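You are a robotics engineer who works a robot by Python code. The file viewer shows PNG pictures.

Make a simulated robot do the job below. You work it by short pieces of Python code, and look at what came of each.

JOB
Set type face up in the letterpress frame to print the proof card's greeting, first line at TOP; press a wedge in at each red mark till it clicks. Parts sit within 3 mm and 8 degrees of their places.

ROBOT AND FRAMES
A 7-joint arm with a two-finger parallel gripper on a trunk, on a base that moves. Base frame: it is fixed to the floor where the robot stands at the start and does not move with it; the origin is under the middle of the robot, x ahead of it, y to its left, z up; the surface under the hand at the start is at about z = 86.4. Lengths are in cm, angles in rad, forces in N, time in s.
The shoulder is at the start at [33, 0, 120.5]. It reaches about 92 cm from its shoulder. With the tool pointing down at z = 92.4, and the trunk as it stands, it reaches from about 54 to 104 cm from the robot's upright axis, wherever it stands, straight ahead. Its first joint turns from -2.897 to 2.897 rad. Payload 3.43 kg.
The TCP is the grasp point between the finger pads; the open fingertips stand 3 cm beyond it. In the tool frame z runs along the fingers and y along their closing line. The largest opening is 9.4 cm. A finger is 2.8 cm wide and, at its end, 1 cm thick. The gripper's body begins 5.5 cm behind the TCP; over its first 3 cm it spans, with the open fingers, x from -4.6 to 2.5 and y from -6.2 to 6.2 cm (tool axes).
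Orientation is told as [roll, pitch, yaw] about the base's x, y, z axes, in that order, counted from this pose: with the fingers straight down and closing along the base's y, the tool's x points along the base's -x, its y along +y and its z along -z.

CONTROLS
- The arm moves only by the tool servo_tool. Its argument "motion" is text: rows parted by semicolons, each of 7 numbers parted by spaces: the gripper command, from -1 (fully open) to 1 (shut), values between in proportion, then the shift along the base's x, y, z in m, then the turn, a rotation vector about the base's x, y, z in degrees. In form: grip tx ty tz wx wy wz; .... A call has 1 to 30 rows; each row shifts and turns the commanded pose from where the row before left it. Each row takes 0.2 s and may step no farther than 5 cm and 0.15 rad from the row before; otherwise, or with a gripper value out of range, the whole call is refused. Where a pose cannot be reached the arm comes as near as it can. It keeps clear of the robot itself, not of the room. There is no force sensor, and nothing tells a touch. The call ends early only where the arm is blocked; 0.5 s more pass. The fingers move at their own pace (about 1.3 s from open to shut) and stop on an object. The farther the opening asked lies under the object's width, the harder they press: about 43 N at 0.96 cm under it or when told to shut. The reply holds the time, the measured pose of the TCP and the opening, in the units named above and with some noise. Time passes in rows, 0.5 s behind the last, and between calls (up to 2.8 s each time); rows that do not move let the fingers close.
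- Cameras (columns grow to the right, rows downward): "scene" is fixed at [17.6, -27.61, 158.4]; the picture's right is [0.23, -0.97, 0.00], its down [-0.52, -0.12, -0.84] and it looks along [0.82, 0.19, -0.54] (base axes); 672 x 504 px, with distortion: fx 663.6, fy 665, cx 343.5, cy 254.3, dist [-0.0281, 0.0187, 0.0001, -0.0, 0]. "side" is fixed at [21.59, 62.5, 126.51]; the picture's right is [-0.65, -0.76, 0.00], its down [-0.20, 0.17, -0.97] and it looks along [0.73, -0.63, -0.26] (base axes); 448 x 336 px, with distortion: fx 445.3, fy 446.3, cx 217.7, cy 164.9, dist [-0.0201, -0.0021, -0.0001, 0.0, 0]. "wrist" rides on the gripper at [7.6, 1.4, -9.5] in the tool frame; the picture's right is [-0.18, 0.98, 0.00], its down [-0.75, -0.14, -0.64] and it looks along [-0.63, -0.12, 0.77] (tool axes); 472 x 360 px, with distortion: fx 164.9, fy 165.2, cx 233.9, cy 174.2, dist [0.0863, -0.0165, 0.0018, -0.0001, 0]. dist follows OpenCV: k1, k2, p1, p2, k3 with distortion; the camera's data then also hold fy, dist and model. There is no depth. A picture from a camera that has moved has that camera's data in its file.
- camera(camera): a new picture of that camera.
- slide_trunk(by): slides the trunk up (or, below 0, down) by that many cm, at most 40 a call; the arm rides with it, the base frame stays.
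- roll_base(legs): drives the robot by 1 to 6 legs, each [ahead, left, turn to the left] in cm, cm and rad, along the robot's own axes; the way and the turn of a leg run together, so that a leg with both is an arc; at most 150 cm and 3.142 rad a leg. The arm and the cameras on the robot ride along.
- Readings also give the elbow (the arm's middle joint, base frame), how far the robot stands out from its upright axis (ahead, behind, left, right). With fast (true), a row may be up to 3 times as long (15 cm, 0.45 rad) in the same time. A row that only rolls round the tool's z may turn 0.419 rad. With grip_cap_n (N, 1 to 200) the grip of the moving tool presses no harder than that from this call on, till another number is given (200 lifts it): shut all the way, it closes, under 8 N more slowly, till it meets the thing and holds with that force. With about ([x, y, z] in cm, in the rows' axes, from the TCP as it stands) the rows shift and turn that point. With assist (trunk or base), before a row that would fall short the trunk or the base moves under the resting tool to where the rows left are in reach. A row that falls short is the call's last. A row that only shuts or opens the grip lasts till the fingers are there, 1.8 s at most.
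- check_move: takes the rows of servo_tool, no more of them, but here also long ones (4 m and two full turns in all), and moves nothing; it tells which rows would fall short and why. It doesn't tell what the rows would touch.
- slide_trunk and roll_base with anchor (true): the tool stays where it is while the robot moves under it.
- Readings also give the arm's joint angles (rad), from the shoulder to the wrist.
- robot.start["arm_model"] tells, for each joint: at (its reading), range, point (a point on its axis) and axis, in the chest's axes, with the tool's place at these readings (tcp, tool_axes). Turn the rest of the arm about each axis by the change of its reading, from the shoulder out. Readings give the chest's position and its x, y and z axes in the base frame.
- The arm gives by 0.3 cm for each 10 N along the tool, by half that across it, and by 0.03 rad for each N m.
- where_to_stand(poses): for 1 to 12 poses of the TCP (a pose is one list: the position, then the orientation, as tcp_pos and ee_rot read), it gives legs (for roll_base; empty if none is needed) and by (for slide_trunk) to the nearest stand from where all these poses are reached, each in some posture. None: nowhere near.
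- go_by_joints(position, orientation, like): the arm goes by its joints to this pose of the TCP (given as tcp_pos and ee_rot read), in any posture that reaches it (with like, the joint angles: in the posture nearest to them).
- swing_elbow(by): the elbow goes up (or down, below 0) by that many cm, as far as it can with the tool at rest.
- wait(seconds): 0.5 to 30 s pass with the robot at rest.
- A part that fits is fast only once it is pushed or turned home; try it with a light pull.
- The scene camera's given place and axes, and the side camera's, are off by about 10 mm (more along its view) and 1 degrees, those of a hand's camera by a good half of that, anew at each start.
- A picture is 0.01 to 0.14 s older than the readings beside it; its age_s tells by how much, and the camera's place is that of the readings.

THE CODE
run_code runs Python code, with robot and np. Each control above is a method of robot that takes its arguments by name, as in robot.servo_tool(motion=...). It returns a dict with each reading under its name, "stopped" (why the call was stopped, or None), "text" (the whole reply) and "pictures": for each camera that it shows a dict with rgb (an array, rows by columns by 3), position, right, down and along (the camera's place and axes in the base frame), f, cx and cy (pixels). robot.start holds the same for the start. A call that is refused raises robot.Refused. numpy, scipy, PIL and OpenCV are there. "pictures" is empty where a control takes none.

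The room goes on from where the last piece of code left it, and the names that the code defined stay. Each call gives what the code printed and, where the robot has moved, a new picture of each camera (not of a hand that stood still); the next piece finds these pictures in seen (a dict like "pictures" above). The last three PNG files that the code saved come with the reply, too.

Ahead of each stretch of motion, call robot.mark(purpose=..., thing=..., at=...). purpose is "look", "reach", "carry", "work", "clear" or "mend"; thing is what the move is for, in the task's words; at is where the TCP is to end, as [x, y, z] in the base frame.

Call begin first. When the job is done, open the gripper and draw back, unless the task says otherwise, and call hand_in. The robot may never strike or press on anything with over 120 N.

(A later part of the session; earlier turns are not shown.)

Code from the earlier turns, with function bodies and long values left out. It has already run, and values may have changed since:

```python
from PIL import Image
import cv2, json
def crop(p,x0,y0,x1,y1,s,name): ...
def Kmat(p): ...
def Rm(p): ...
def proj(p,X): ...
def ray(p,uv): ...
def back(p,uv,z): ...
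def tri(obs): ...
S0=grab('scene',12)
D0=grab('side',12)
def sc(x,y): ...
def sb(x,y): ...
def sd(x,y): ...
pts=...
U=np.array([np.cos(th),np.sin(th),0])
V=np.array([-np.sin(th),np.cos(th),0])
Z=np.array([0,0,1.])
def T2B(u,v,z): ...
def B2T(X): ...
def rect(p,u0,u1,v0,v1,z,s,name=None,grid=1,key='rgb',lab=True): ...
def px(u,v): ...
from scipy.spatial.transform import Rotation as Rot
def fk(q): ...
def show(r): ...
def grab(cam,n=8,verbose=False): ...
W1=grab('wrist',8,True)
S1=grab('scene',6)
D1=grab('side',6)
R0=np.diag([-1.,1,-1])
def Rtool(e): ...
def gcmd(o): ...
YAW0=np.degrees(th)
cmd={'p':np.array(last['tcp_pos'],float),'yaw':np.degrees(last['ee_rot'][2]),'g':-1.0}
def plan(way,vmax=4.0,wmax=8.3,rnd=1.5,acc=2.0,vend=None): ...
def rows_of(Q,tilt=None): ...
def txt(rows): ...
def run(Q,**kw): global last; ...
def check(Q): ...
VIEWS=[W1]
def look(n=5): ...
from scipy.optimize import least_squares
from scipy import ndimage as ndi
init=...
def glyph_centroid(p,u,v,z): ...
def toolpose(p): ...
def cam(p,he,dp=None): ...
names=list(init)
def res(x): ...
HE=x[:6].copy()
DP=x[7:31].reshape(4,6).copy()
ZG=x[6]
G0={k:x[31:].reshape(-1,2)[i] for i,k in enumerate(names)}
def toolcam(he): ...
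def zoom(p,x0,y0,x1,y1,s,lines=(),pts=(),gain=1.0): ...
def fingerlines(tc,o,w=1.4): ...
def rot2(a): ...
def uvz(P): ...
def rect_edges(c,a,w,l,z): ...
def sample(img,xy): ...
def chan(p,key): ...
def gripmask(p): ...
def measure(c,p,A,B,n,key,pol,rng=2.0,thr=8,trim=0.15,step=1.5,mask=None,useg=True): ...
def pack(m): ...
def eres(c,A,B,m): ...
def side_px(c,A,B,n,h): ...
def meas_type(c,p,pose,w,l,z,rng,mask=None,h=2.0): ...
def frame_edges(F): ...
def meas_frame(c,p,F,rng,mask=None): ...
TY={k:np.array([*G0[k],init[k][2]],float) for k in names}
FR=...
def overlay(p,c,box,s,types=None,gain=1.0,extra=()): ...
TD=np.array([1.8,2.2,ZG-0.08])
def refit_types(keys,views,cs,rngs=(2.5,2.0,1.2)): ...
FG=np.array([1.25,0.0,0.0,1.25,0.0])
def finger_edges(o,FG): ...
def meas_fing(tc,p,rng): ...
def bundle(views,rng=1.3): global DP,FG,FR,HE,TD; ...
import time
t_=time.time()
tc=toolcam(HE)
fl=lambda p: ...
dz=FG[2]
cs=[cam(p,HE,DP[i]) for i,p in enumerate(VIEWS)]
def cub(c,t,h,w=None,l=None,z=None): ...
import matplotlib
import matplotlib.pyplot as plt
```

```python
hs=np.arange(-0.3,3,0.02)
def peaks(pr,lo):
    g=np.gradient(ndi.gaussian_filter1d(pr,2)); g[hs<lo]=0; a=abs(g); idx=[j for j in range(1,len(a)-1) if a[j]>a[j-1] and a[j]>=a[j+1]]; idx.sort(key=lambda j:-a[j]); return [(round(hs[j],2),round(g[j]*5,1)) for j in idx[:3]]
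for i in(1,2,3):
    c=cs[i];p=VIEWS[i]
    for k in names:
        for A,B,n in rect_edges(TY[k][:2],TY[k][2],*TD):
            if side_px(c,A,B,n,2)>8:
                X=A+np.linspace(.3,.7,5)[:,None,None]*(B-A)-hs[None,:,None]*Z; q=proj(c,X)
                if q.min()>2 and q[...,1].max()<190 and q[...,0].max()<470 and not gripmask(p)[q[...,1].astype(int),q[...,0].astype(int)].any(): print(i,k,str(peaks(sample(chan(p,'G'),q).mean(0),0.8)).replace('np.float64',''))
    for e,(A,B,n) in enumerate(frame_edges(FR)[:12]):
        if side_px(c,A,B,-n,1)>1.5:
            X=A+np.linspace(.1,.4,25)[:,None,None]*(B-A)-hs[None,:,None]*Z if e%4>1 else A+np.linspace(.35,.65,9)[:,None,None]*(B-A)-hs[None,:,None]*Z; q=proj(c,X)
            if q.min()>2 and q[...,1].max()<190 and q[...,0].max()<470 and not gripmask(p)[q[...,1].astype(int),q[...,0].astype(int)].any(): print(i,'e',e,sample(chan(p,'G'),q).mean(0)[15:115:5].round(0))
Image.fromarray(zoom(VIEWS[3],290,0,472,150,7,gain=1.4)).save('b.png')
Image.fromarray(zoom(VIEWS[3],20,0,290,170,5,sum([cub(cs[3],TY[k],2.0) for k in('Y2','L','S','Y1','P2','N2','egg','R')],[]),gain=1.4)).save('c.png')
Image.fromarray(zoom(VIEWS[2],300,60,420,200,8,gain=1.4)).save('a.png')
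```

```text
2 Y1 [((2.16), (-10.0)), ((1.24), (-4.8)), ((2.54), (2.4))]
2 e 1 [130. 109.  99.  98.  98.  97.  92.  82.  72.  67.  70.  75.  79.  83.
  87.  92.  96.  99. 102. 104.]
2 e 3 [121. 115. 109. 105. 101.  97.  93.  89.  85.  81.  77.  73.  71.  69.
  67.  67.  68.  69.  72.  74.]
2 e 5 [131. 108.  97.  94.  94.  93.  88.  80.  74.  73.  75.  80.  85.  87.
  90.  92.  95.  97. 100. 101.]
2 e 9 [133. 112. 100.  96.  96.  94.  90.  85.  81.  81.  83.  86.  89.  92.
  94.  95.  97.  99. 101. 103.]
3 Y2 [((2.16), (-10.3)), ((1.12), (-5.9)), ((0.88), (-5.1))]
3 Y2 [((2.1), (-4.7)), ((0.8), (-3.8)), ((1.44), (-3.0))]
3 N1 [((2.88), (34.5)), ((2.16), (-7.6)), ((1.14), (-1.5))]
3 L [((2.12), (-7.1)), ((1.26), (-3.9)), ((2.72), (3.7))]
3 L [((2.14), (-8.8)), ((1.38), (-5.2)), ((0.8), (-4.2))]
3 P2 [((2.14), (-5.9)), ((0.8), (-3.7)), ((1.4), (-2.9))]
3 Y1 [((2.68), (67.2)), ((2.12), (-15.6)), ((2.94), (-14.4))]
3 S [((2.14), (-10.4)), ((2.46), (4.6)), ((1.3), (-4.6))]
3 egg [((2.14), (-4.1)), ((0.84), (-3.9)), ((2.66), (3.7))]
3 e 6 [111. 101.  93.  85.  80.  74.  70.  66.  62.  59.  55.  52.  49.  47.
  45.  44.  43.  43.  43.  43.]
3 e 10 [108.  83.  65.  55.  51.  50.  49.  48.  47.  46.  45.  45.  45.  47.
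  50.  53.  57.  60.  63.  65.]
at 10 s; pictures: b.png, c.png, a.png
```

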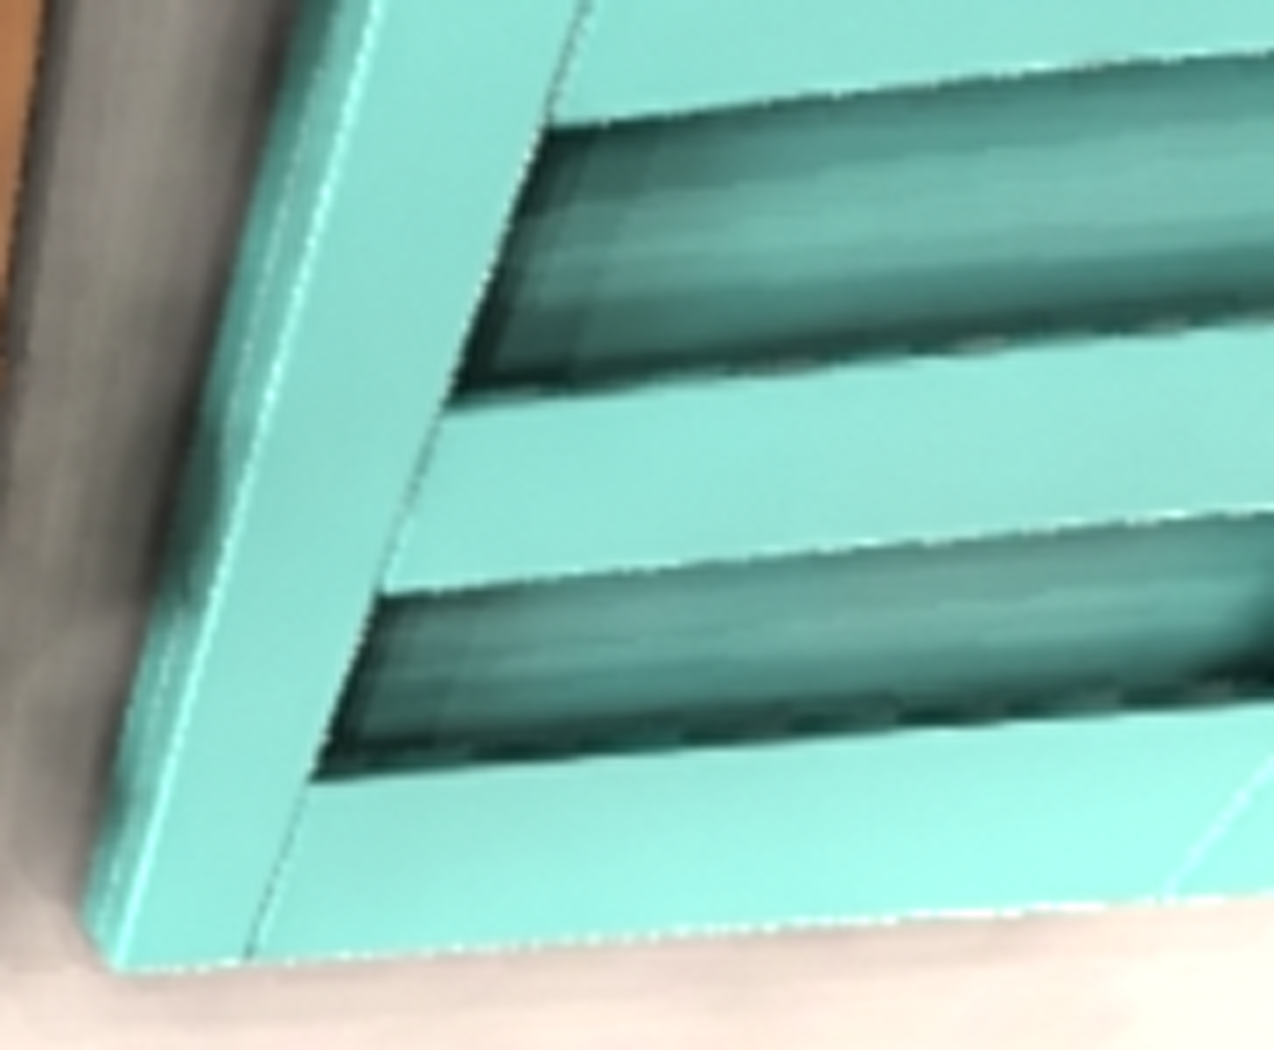

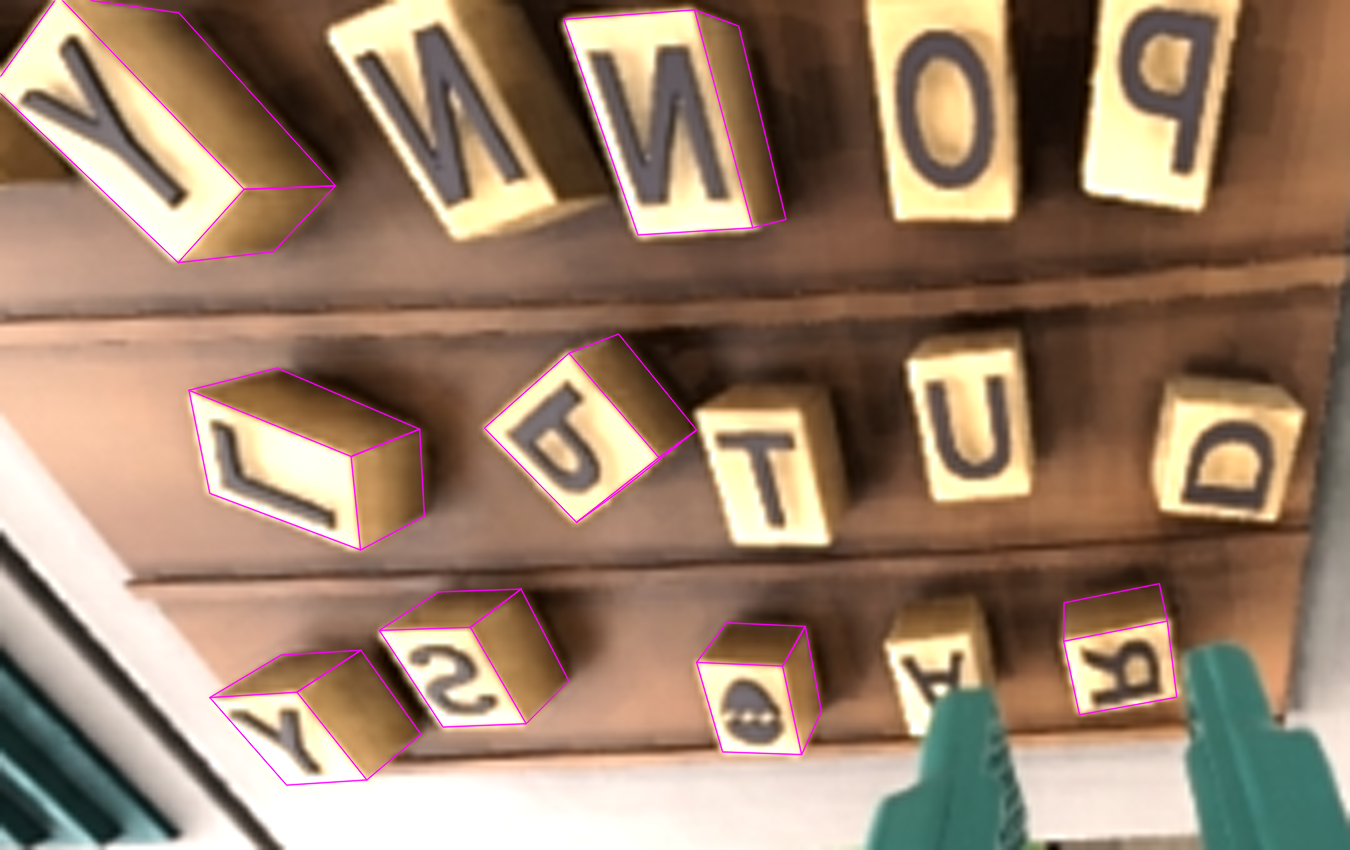

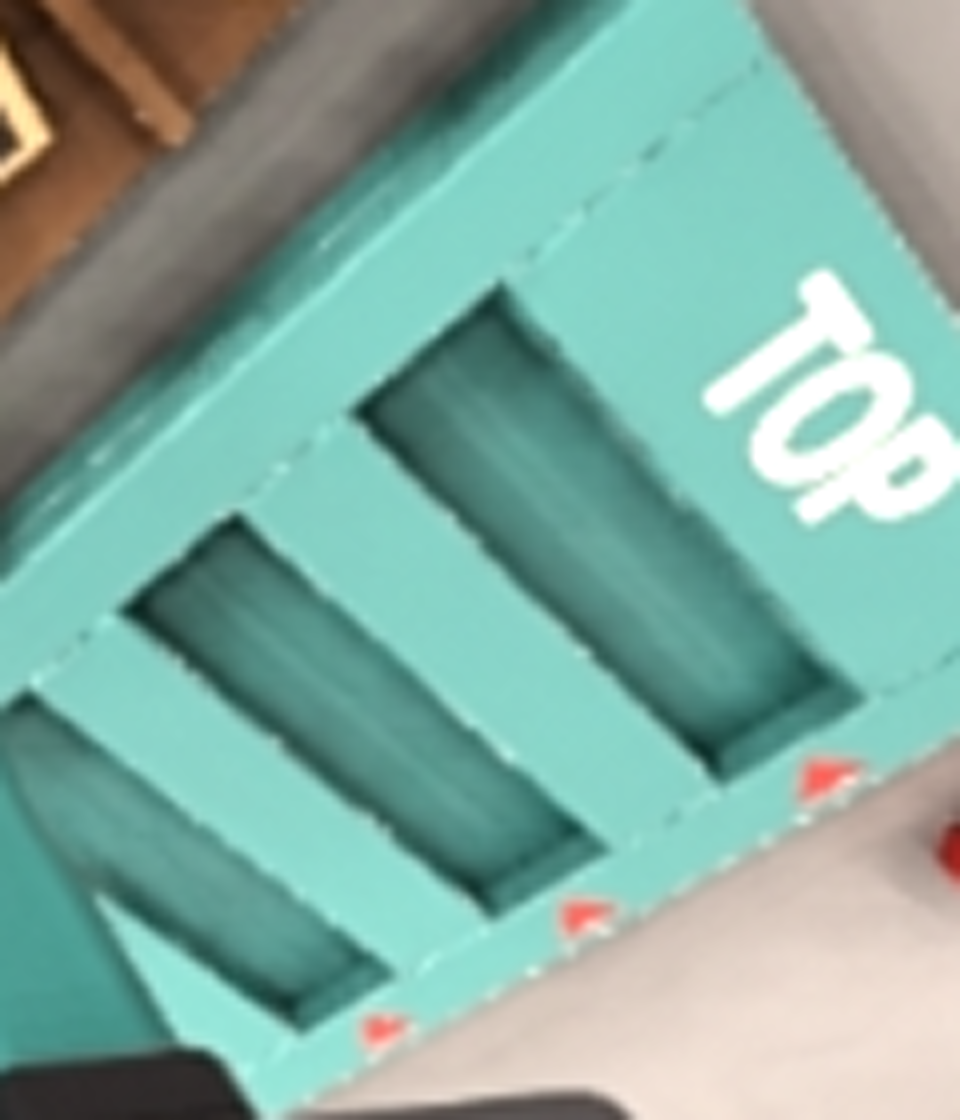

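```python
def fixcam(p,d):
    q=dict(p); q['position']=p['position']+d[:3]; R=Rm(p)@Rot.from_rotvec(d[3:6]).as_matrix().T; q['right'],q['down'],q['along']=R; return q
def fpt(a,b,dz=0): return uvz(np.r_[FR[:2]+rot2(FR[2])@[a,b],FR[3]+dz])
CL,CW,PI=FR[4:7]
cor={'frame NR':fpt(-FR[7],-FR[10]),'frame FR':fpt(CL+FR[8],-FR[10]),'frame NL':fpt(-FR[7],FR[9]),'frame FL':fpt(CL+FR[8],FR[9]),'Y':uvz([*TY['Y1'][:2],TD[2]]),'L':uvz([*TY['L'][:2],TD[2]])}
FC={}
for nm,p,j in(('scene',S0,0),('side',D0,1)):
    f=lambda d: np.concatenate([(proj(fixcam(p,d),X)-pts[k][j])/0.7 for k,X in cor.items()]+[d[:3]/1.2,d[3:]/0.02])
    d=least_squares(f,np.zeros(6)).x; print(nm,d.round(3),np.abs(f(d)).max())
    p.setdefault('cache',{})['gm']=np.zeros(p['rgb'].shape[:2],np.uint8)
    for rng in(1.5,1.0):
        c=fixcam(p,d); mt={k:meas_type(c,p,TY[k],*TD,rng) for k in names} if nm=='scene' else {}; mf=meas_frame(c,p,FR,rng); E=frame_edges(FR)
        def g(d):
            c=fixcam(p,d); a=[eres(c,E[e][0],E[e][1],m)/.4 for e,m in mf]
            for k in mt:
                Ek=rect_edges(TY[k][:2],TY[k][2],*TD); a+=[eres(c,Ek[e][0],Ek[e][1],m)/.5 for e,m,_ in mt[k]]
            return np.concatenate(a+[f(d)])
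        d=least_squares(g,d,loss='soft_l1').x
    print(d.round(3),np.median(abs(g(d)))); FC[nm]=d
cS=fixcam(S1,FC['scene']); cD=fixcam(D1,FC['side']); cS0=fixcam(S0,FC['scene'])
def around(p,c,X,r,s,gain=1.2,lines=()):
    q=np.round(proj(c,X)).astype(int); x0=int(np.clip(q[0]-r,0,p['rgb'].shape[1]-2*r)); y0=int(np.clip(q[1]-r,0,p['rgb'].shape[0]-2*r)); return zoom(p,x0,y0,x0+2*r,y0+2*r,s,lines,gain=gain)
WG={'w1':np.array([62.3,77.5,8.]),'w2':np.array([71.4,77.6,35.]),'w3':np.array([110.,68.,-30.])}
rowsI=[np.hstack([around(p,c,uvz([*WG[k][:2],87]),15,11) for p,c in((S1 if k!='w3' else S0,cS),(D1,cD),(W1,cs[0]),(VIEWS[1] if k!='w3' else VIEWS[2],cs[1] if k!='w3' else cs[2]))]) for k in WG]
Image.fromarray(np.vstack(rowsI)).save('a.png')
```

```text
scene [-0.87   0.339 -0.618 -0.007  0.005  0.008] 1.118497281728667
[-0.711  0.364 -0.686 -0.006  0.006  0.008] 0.5454269048636443
side [ 0.678  0.665 -0.951 -0.007 -0.003  0.008] 0.7929083279076751
[ 1.180e-01  1.737e+00 -2.230e-01 -9.000e-03  1.000e-03  6.000e-03] 0.4387685394914749
at 10 s; pictures: a.png
```

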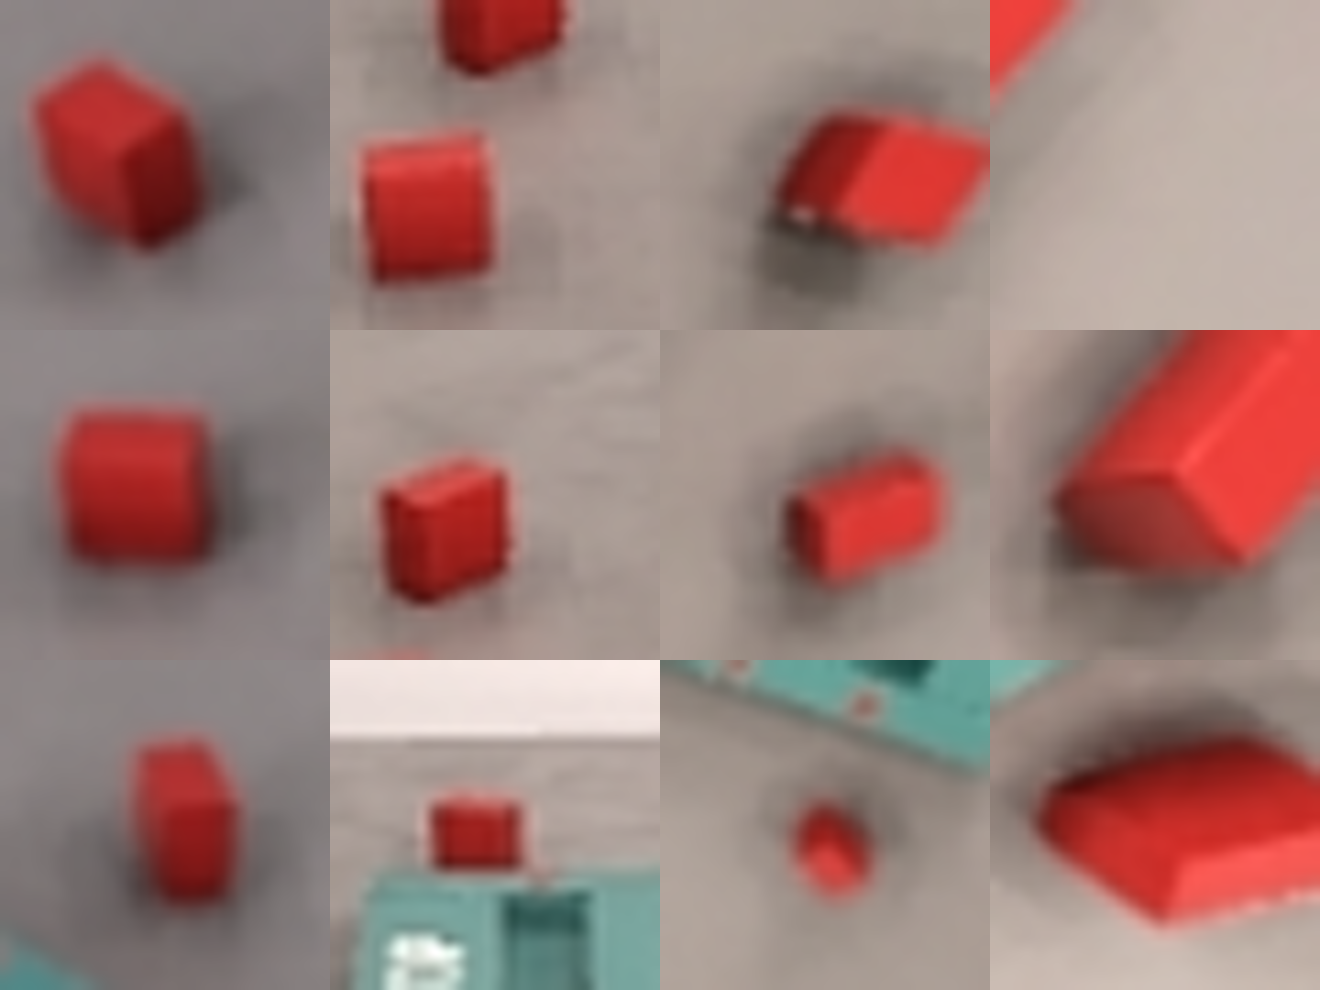

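```python
from scipy.spatial import ConvexHull
def wcorners(t,WD):
    wt,wb,l,zt,zb=WD; R=rot2(t[2])
    return uvz([np.r_[t[:2]+R@[a*w/2,b*l/2],z] for w,z in((wt,zt),(wb,zb)) for a in(-1,1) for b in(-1,1)])
def red_contour(p,c,X,r=22):
    q=np.round(proj(c,X)).astype(int); H,W=p['rgb'].shape[:2]; x0,y0=max(q[0]-r,0),max(q[1]-r,0); a=p['avg'][y0:q[1]+r,x0:min(q[0]+r,W)]
    a=cv2.resize(a,None,fx=4,fy=4,interpolation=cv2.INTER_CUBIC); red=(a[...,0]-a[...,1])/(a[...,0]+a[...,1]+20)
    lab,n=ndi.label(red>0.25); ds=ndi.distance_transform_edt(lab==0,return_indices=True)[1]; k=lab[tuple(ds[:,min((q[1]-y0)*4,lab.shape[0]-1),min((q[0]-x0)*4,lab.shape[1]-1)])]
    m=lab==k; ring=ndi.binary_dilation(m,iterations=8)&~ndi.binary_dilation(m,iterations=5); inner=ndi.binary_erosion(m,iterations=4)
    Gc=a[...,1]; 
    gi=Gc[tuple(ndi.distance_transform_edt(~inner,return_indices=True)[1])]; go=Gc[tuple(ndi.distance_transform_edt(~ring,return_indices=True)[1])]
    near=ndi.binary_dilation(m,iterations=4); m2=ndi.binary_fill_holes((near&(Gc<(gi+go)/2))|inner)
    cn=max(cv2.findContours(m2.astype(np.uint8),cv2.RETR_EXTERNAL,cv2.CHAIN_APPROX_NONE)[0],key=len)[:,0]
    ok=(cn[:,0]>3)&(cn[:,1]>3)&(cn[:,0]<a.shape[1]-4)&(cn[:,1]<a.shape[0]-4); cn=cn[ok][::3]
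    return (cn+.5)/4-.5+[x0,y0]
def hull_res(c,C,pts_):
    q=proj(c,C); eq=ConvexHull(q).equations; return (pts_@eq[:,:2].T+eq[:,2]).max(1)+0.12
WD=np.array([1.3,1.2,2.2,88.0,85.9])
wobs={'w1':[(S1,cS),(D1,cD),(W1,cs[0])],'w2':[(S1,cS),(D1,cD),(W1,cs[0]),(VIEWS[1],cs[1])],'w3':[(S0,cS0),(W1,cs[0]),(VIEWS[2],cs[2])]}
wc={k:[red_contour(p,c,uvz([*WG[k][:2],87]),28) for p,c in v] for k,v in wobs.items()}
def f(x):
    out=[];j=14
    for i,k in enumerate(WG):
        C=wcorners(x[5+3*i:8+3*i],x[:5])
        for (p,c),cn in zip(wobs[k],wc[k]):
            sh=x[j:j+2]; j+=2; out.append(hull_res(c,C,cn+sh)/.4); out.append(sh/(0.15 if c['f']<200 else 1.0)*3)
    return np.concatenate(out)
s=least_squares(f,np.r_[WD,np.ravel(list(WG.values())),np.zeros(20)],loss='soft_l1'); x=s.x; WD=x[:5].copy()
for i,k in enumerate(WG): WG[k]=x[5+3*i:8+3*i].copy()
print(WD.round(2),WG,x[14:].round(1),np.median(abs(s.fun)))
rowsI=[]
for k in WG:
    r_=[]
    for (p,c),cn in zip(wobs[k],wc[k]):
        q=proj(c,wcorners(WG[k],WD)); h=ConvexHull(q).vertices; r_.append(around(p,c,uvz([*WG[k][:2],87]),20,8,lines=[q[np.r_[h,h[0]]]]))
    while len(r_)<4: r_.append(r_[0]*0)
    rowsI.append(np.hstack(r_))
Image.fromarray(np.vstack(rowsI)).save('a.png')
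```

```text
[ 1.4   1.23  2.18 87.58 85.48] {'w1': array([61.96203335, 78.76399183, 10.38014152]), 'w2': array([71.29347754, 78.66937984, 49.89302896]), 'w3': array([110.96039807,  68.48981927, -29.4864142 ])} [-0.6  0.3  0.2 -0.6  0.   0.  -0.2  0.1  0.2 -0.5  0.  -0.   0.   0.
  0.8  0.3 -0.  -0.   0.  -0. ] 0.3488152791175139
at 10 s; pictures: a.png
```

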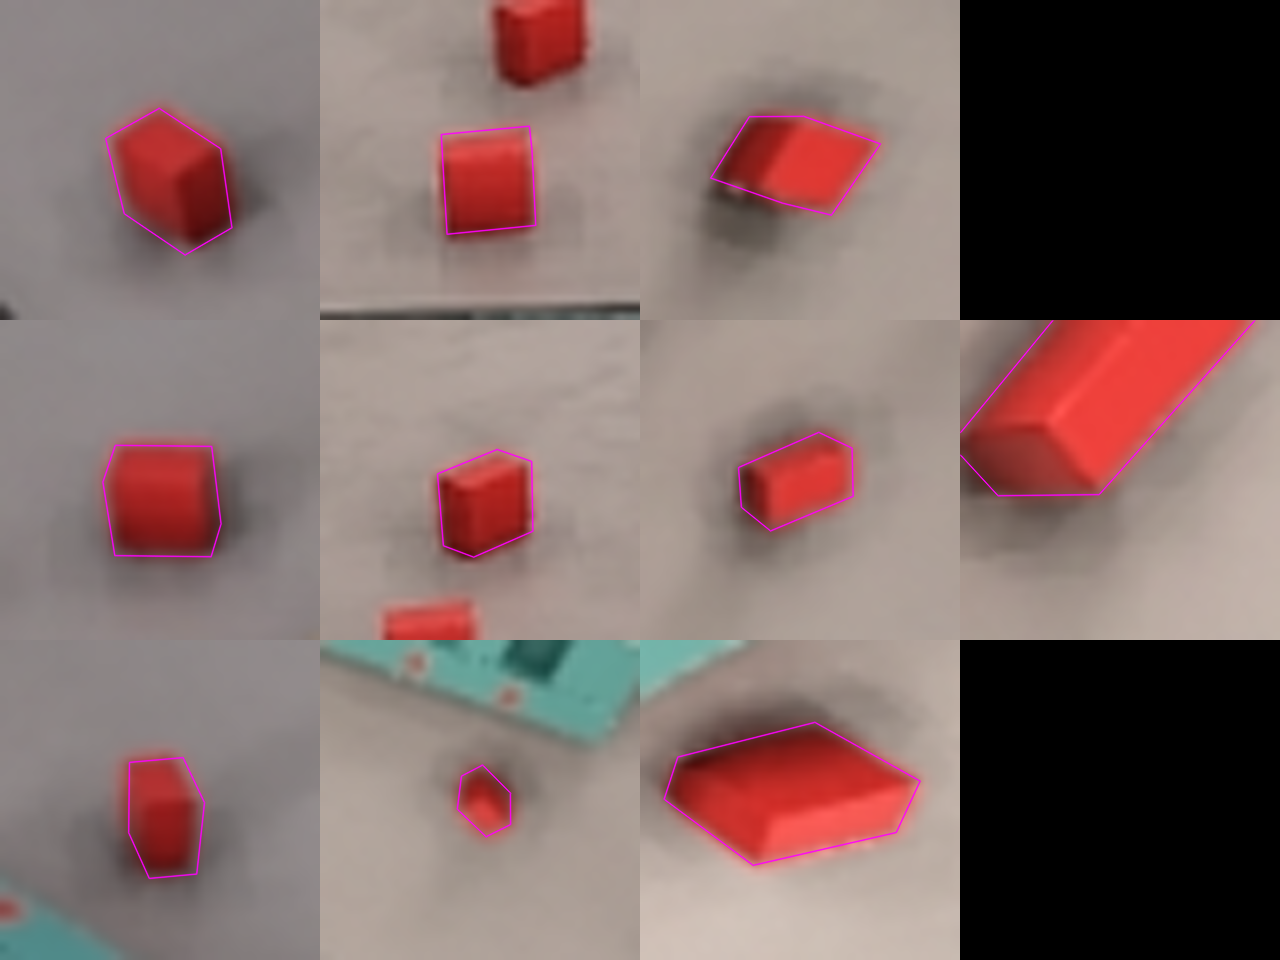

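```python
TW,TL,TH=1.78,2.19,2.1
def poly(c,a,w,l): return np.array([np.array(c[:2])+rot2(a)@[x*w/2,y*l/2] for x,y in((-1,-1),(1,-1),(1,1),(-1,1))])
def pdist(P,Q):
    best=-1e9
    for A,B in((P,Q),(Q,P)):
        for i in range(4):
            e=A[(i+1)%4]-A[i]; n=np.array([e[1],-e[0]])/np.linalg.norm(e); best=max(best,((B-A[i])@n).min())
    if best<=0: return best
    d=1e9
    for A,B in((P,Q),(Q,P)):
        for i in range(4):
            a,b=A[i],A[(i+1)%4]; t=np.clip((B-a)@(b-a)/((b-a)@(b-a)),0,1); d=min(d,np.linalg.norm(B-a-t[:,None]*(b-a),axis=1).min())
    return d
def clear(k,present,o=2.9,off=0.6,dy=0,ang=None):
    t=TY[k]; a=t[2] if ang is None else ang; out=[]
    for sg in(1,-1):
        F=poly(t[:2]+rot2(a)@[off,dy+sg*(o/2+0.5)],a,2.8,1.0)
        out.append(min((round(float(pdist(F,poly(TY[j],TY[j][2],TW,TL))),2),j) for j in present if j!=k))
    return out
order=['R','E1','T','S','A','E2','egg','Y1','P2','P1','O','H','Y2','N2','N1','U','B','carrot']
pres=list(names)
for k in order:
    print(k,TY[k].round(1),clear(k,pres), clear(k,pres,ang=TY[k][2]+180) if k in('H','O','S','N1','N2') else ''); pres.remove(k)
# a closer look at the glyphs, turned upright
tiles=[]
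for k in names:
    best=None
    for p,c in zip(VIEWS,cs):
        X=uvz([*TY[k][:2],TD[2]]); q=proj(c,[X,X+U,X+V]); 
        if not(12<q[0,0]<460 and 9<q[0,1]<190) or gripmask(p)[int(q[0,1])-4:int(q[0,1])+5,int(q[0,0])-4:int(q[0,0])+5].any(): continue
        sc_=abs(np.linalg.det(q[1:]-q[0]))
        if best is None or sc_>best[0]: best=(sc_,p,c)
    _,p,c=best; y,x=np.mgrid[:200,:180]; L=np.stack([(x-89.5)/70,(99.5-y)/70],-1)@rot2(TY[k][2]).T+TY[k][:2]
    m=proj(c,uvz(np.dstack([L,np.full(x.shape,TD[2]+.1)]))).astype(np.float32); im=np.clip(cv2.remap(p['avg'],m[...,0],m[...,1],cv2.INTER_CUBIC),0,255).astype(np.uint8); cv2.putText(im,k,(2,14),0,.5,(0,255,255),1); tiles.append(im)
tiles+= [tiles[0]*0]*2
Image.fromarray(np.vstack([np.hstack(tiles[i:i+6]) for i in range(0,24,6)])).save('a.png')
```

```text
R [ 81.4  55.3 -81.4] [(1.77, 'D'), (0.55, 'A')] 
E1 [74.8 68.4 -6.8] [(2.07, 'H'), (0.92, 'N2')] 
T [74.9 59.2 -1.2] [(0.84, 'U'), (0.62, 'A')] 
S [67.5 55.6  0.8] [(0.15, 'L'), (2.4, 'Y1')] [(1.2, 'Y1'), (0.15, 'L')]
A [ 77.4  55.1 184.2] [(1.51, 'egg'), (1.22, 'U')] 
E2 [63.4 64.2 91.4] [(1.04, 'heart'), (0.19, 'heart')] 
egg [73.2 54.7 -4.6] [(1.91, 'P2'), (5.42, 'P2')] 
Y1 [63.4 54.3  2.3] [(2.11, 'L'), (5.57, 'L')] 
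P2 [ 71.8  59.9 118.6] [(0.97, 'L'), (0.17, 'N1')] 
P1 [81.9 63.9 -9.6] [(0.83, 'H'), (1.04, 'D')] 
O [78.9 63.8 -1.5] [(0.27, 'H'), (0.26, 'U')] [(0.26, 'U'), (0.27, 'H')]
H [ 79.6  67.4 -90.1] [(-0.13, 'G'), (1.52, 'N2')] [(2.26, 'N2'), (-0.13, 'G')]
Y2 [67.4 63.8 27.8] [(0.33, 'B'), (1.02, 'N1')] 
N2 [74.9 63.8  1.6] [(1.48, 'N1'), (0.94, 'U')] [(0.73, 'N1'), (0.3, 'N1')]
N1 [71.9 63.9 13.2] [(1.43, 'carrot'), (3.52, 'U')] [(2.87, 'L'), (1.43, 'carrot')]
U [78.8 59.9  2.8] [(2.1, 'D'), (1.27, 'D')] 
B [66.8 68.2  1.4] [(0.79, 'carrot'), (1.28, 'carrot')] 
carrot [ 70.6  68.8 187.6] [(4.12, 'heart'), (3.99, 'heart')]
at 10 s; pictures: a.png
```

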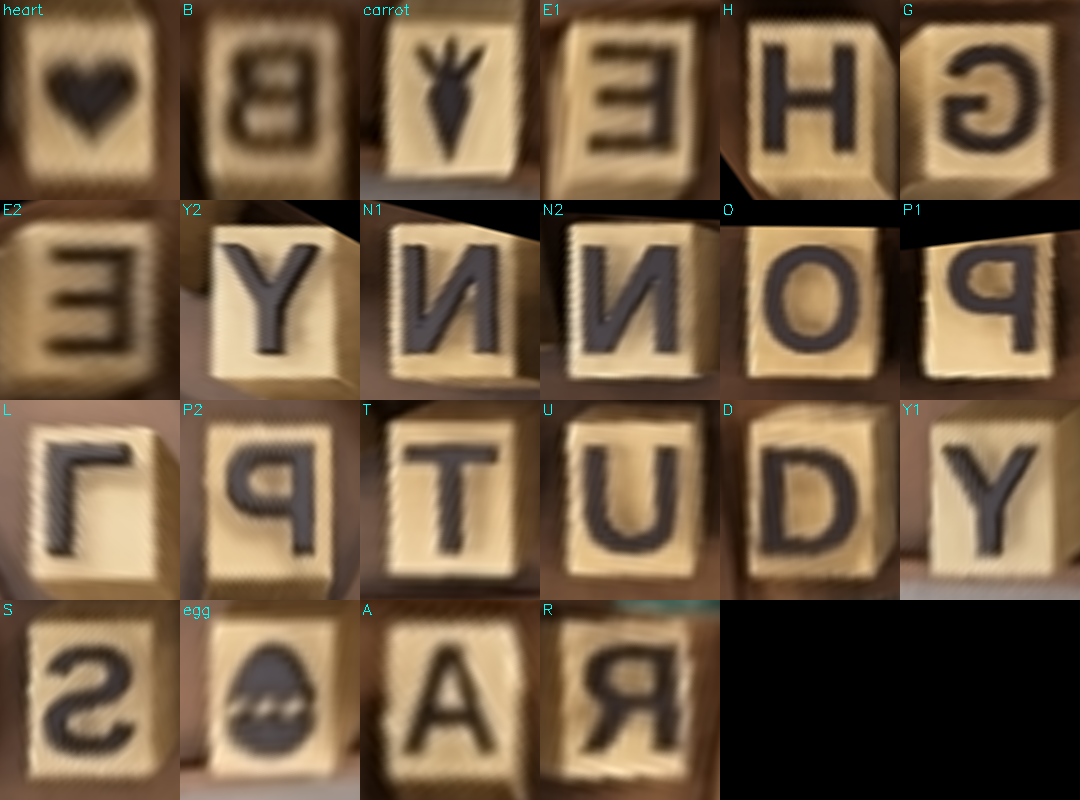

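```python
present=list(names); OFF=0.6; GD=0.95
def locate(p,keys=None,frame=True,mask=None,rngs=(2.5,1.3),dp=None):
    dp=np.zeros(6) if dp is None else dp; keys=present if keys is None else keys; E=frame_edges(FR); Ek={k:rect_edges(TY[k][:2],TY[k][2],*TD) for k in keys}
    for rng in rngs:
        c=cam(p,HE,dp); mt={k:meas_type(c,p,TY[k],*TD,rng,mask=mask) for k in keys}; mf=meas_frame(c,p,FR,rng,mask=mask) if frame else []
        def f(d):
            c=cam(p,HE,d); a=[eres(c,E[e][0],E[e][1],m)/.4 for e,m in mf]
            for k in mt: a+=[(eres(c,Ek[k][e][0],Ek[k][e][1],m)+(0 if cr else .34))*(.5 if cr else 1)/.4 for e,m,cr in mt[k]]
            return np.concatenate(a+[d[:3]/.15,d[3:]/.0015])
        s=least_squares(f,dp,loss='soft_l1'); dp=s.x
    p['dp']=dp; c0,Rt=toolpose(p); p['true']=c0+dp[:3]; p['Rt']=Rot.from_rotvec(dp[3:]).as_matrix()@Rt; p['cmd']=dict(cmd); p['eul']=Rot.from_matrix(p['Rt']@R0).as_euler('xyz')
    print(' n',len(s.fun),'med %.2f'%np.median(abs(s.fun)),'| minus cmd: seen',B2T(p['true']-cmd['p']).round(2),'cam',B2T(c0-cmd['p']).round(2),'read',B2T(p['tcp']-cmd['p']).round(2),'rp',p['eul'][:2].round(4),'dyaw %.2f'%((np.degrees(p['eul'][2])-cmd['yaw']+180)%360-180))
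    return cam(p,HE,dp)
def grasp_pose(k,off=OFF,dy=0,ang=None):
    t=TY[k]; a=t[2] if ang is None else ang
    return uvz([*(t[:2]+rot2(a)@[off,dy]),TD[2]-GD+3]),YAW0+a
def footprints(c,X,yaw,o,z):
    Rt=Rtool([0,0,np.radians(yaw)]); L=[]
    for sg in(1,-1):
        P=np.array([(1.4,sg*o/2,0),(-1.4,sg*o/2,0),(-1.4,sg*(o/2+1),0),(1.4,sg*(o/2+1),0),(1.4,sg*o/2,0)])@Rt.T+X; P[:,2]=z; L.append(proj(c,P))
    return L
X,yw=grasp_pose('R')
robot.mark(purpose='reach',thing='type R',at=X.round(1).tolist())
r=run(plan([(X+1.8*Z,yw,None)],vend=0.5)); p=look(); c=locate(p)
Image.fromarray(overlay(p,c,(130,40,350,190),6,types={k:TY[k] for k in present},extra=footprints(c,X,yw,3.0,TD[2]))).save('a.png')
```

```text
t 11.1 rows 4 uvz [81.42 54.8  92.18] err [-0.06  0.11 -0.01] rp [0.0, -0.003] eyaw -0.07 open 3.02 q [0.274, 1.567, -1.792, 2.014, -1.669, 1.374, 0.668]
 n 700 med 0.26 | minus cmd: seen [ 0.08  0.08 -0.12] cam [0.04 0.14 0.08] read [-0.06  0.11 -0.01] rp [-0.0008 -0.0022] dyaw -0.09
at 11 s; pictures: scene, wrist, side, a.png
```

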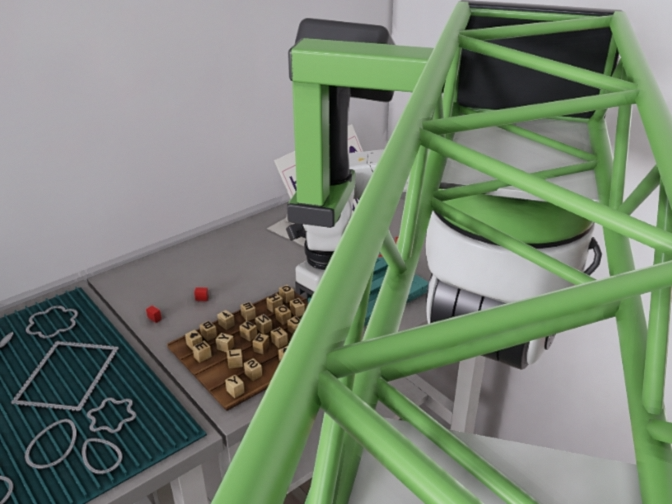

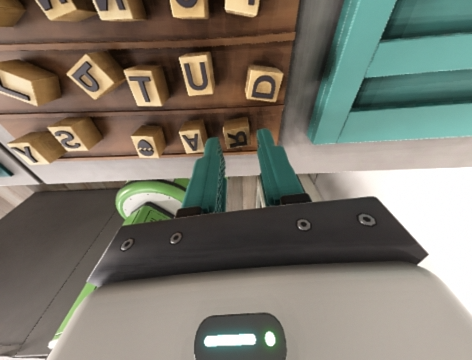

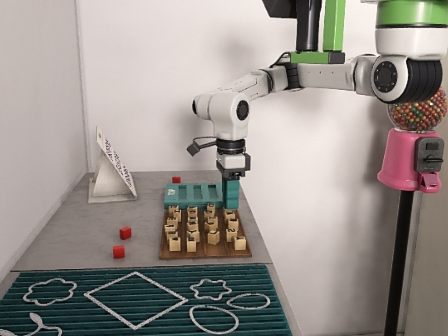

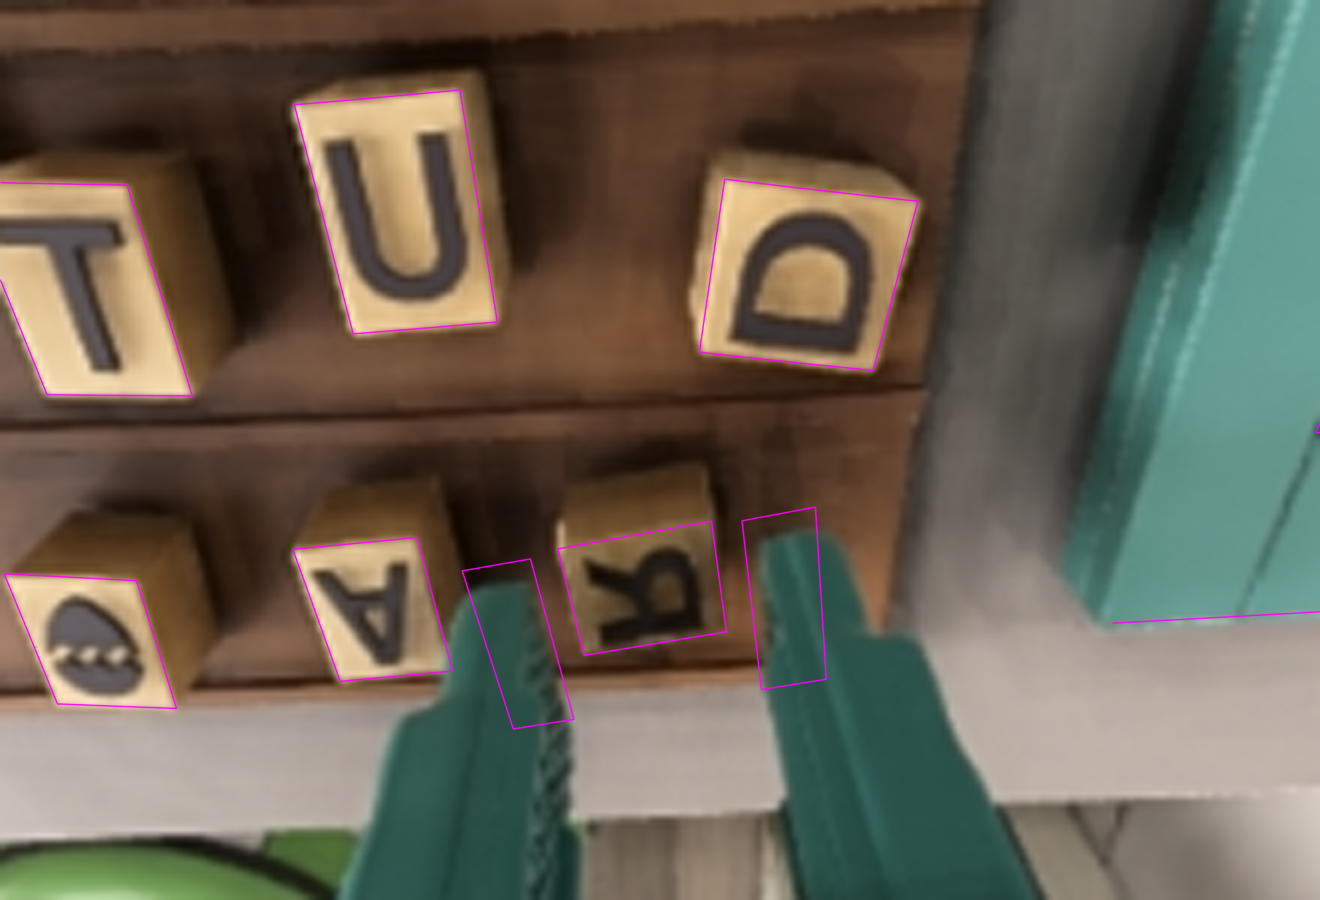

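```python
BIAS=p['true']-cmd['p']
GRIP=1.72
def hold_rows(o,n=1): return [list(cmd['p'])+[cmd['yaw'],gcmd(o)]]*n
def chain(*parts):
    """parts: callables giving rows from the current commanded state"""
    save=dict(cmd); Q=[]
    for f in parts:
        q=f(); Q+=q; cmd['p']=np.array(q[-1][:3]); cmd['yaw']=q[-1][3]; cmd['g']=q[-1][4]
    cmd.update(save); return Q
r=run(chain(lambda:plan([(X-BIAS,yw,None)],acc=1.0,vend=0.5),lambda:hold_rows(3.0),lambda:hold_rows(GRIP)))
p=look(); c=locate(p,keys=[k for k in present if k!='R'])
Image.fromarray(overlay(p,c,(190,100,290,170),12,types={k:TY[k] for k in present},gain=1.5)).save('a.png')
Image.fromarray(zoom(p,190,100,290,170,12,gain=2)).save('b.png')
```

```text
t 12.8 rows 5 uvz [81.37 54.78 90.4 ] err [-0.02  0.16 -0.11] rp [0.0, -0.003] eyaw -0.07 open 2.14 q [0.267, 1.543, -1.824, 2.002, -1.702, 1.354, 0.67]
 n 675 med 0.26 | minus cmd: seen [ 0.05  0.15 -0.2 ] cam [ 0.04  0.25 -0.16] read [-0.02  0.16 -0.11] rp [-0.0005 -0.0024] dyaw -0.07
at 13 s; pictures: scene, wrist, side, a.png, b.png
```

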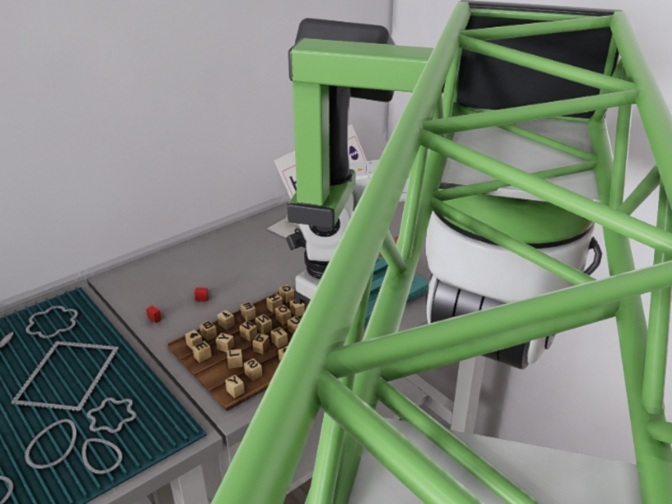

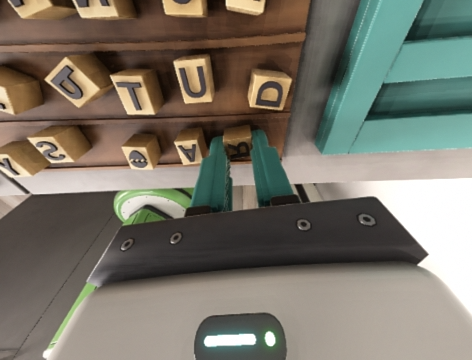

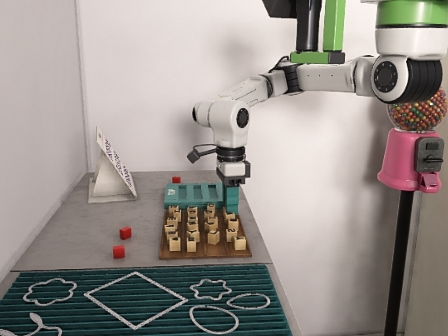

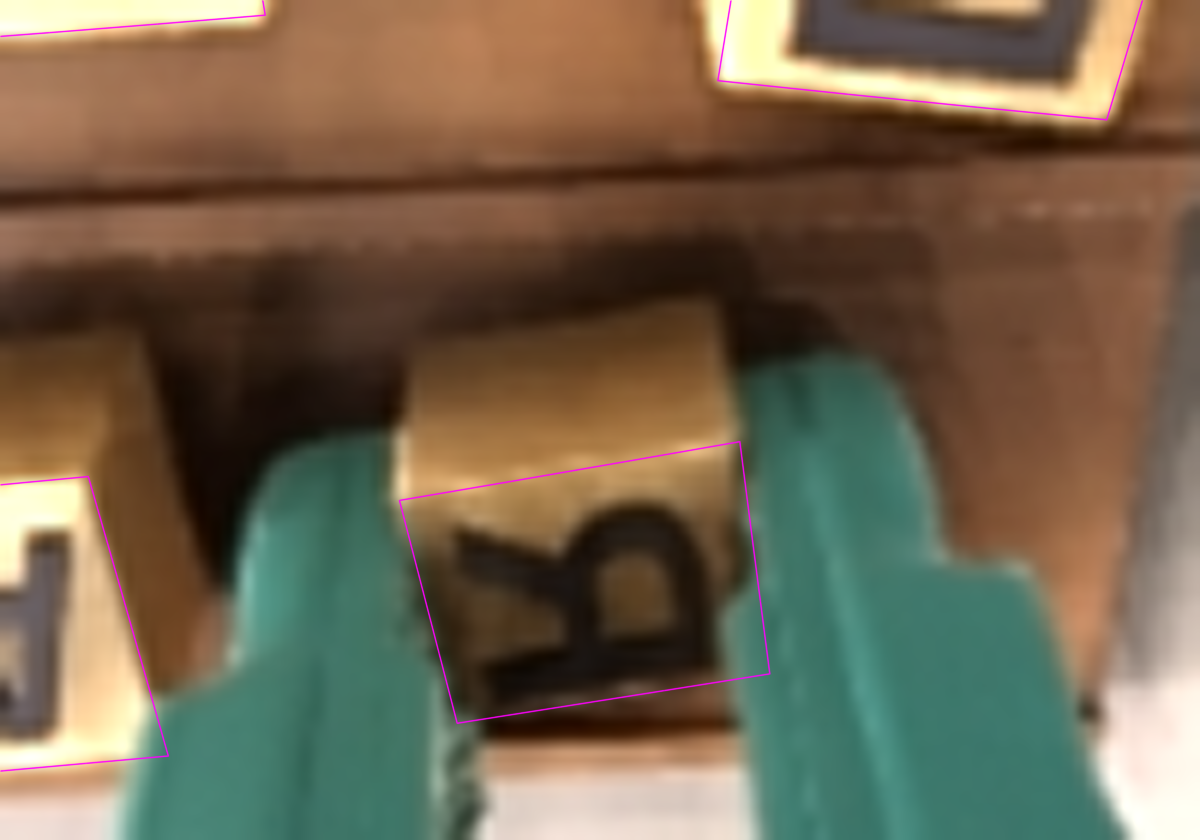

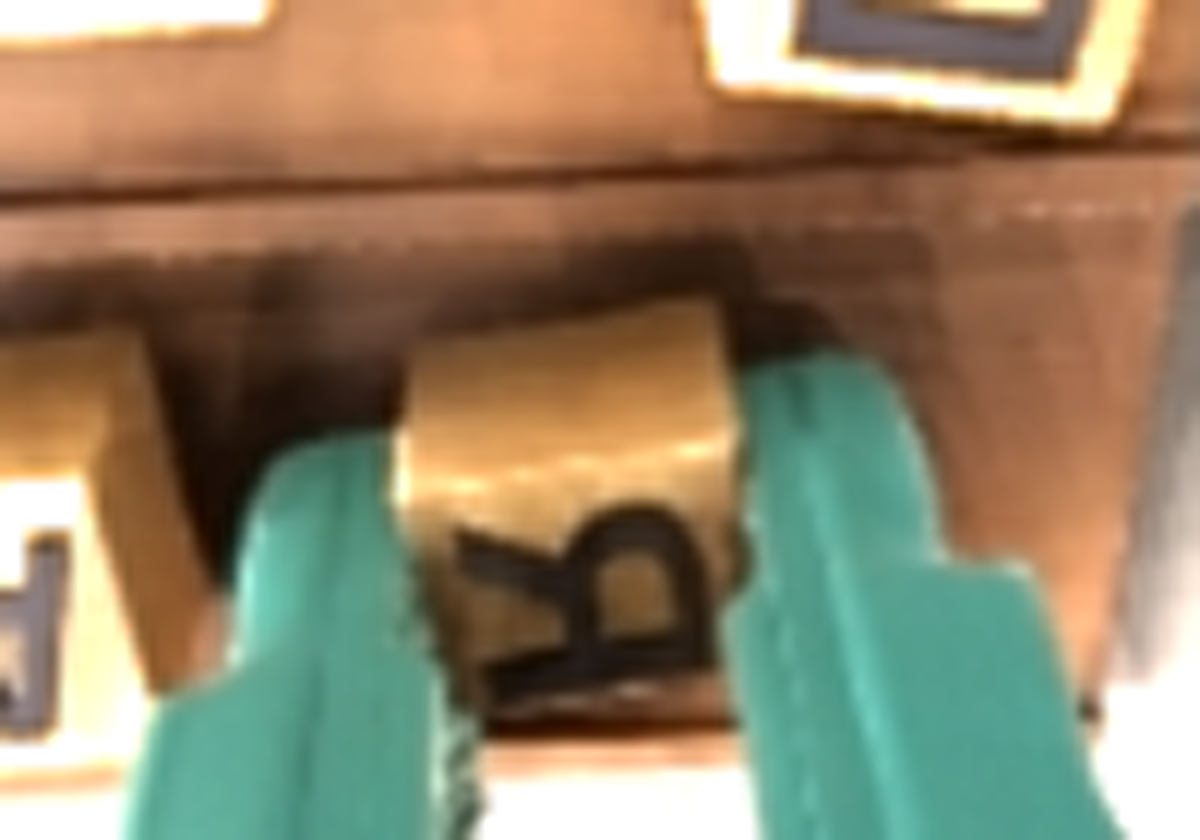

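```python
def inhand_from(p,k):
    v=p['Rt'].T@(uvz([*TY[k][:2],TD[2]])-p['true']); return np.array([v[0],0,v[2]]),v
IH,raw=inhand_from(p,'R'); print(raw)
ZS=FR[3]-0.75+TH     # seated top
def slot(line,a): return FR[:2]+rot2(FR[2])@[a,(2-line)*FR[6]]
def tcp_for(uv,ztop,IH,yaw): return uvz([*uv,ztop])-Rtool([0,0,np.radians(yaw)])@IH
YP=YAW0+FR[2]
Xh=tcp_for(slot(2,0.9+0.4),FR[3]+0.45+TH,IH,YP)
robot.mark(purpose='carry',thing='type R',at=tcp_for(slot(2,0.9),ZS,IH,YP).round(1).tolist())
ZC=94.3
def up(X,z): return np.r_[X[:2],z]
B0=uvz([0.07,0.06,-0.12])
Q=plan([(up(cmd['p'],ZC),None,None),(up(Xh-B0,ZC+0.3),YP,None),(Xh-B0,YP,None)],rnd=1.2,vend=0.4)
print(np.round([np.r_[B2T(q[:3]),q[3]] for q in Q],2))
r=run(Q); present.remove('R'); p=look(); c=locate(p)
Image.fromarray(overlay(p,c,(150,40,330,190),7,types={k:TY[k] for k in present},gain=1.2)).save('a.png')
Image.fromarray(zoom(p,200,105,280,170,14,gain=1.6)).save('b.png')
```

```text
[0.53025209 0.01872704 1.97141237]
[[  81.39   54.62   91.56 -118.24]
 [  81.59   54.76   94.25 -116.72]
 [  82.62   55.49   94.33 -108.74]
 [  83.66   56.22   94.36 -100.75]
 [  84.7    56.95   94.39  -92.77]
 [  85.73   57.68   94.42  -84.79]
 [  86.77   58.41   94.45  -76.81]
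 [  87.81   59.14   94.48  -68.82]
 [  88.84   59.87   94.51  -60.84]
 [  89.88   60.6    94.54  -52.86]
 [  90.81   61.25   94.56  -45.74]
 [  91.53   61.76   94.59  -40.15]
 [  92.03   62.11   94.    -36.33]
 [  92.06   62.13   92.79  -36.12]
 [  92.06   62.13   92.31  -36.12]]
t 16.2 rows 15 uvz [92.33 62.29 92.25] err [ 0.27  0.15 -0.06] rp [0.002, -0.003] eyaw -0.09 open 2.13 q [0.307, 1.564, -1.784, 1.641, -1.597, 1.358, -1.176]
 n 198 med 0.37 | minus cmd: seen [ 0.24  0.   -0.14] cam [0.26 0.07 0.03] read [ 0.27  0.15 -0.06] rp [ 0.0051 -0.005 ] dyaw -0.22
at 16 s; pictures: scene, wrist, side, a.png, b.png
```

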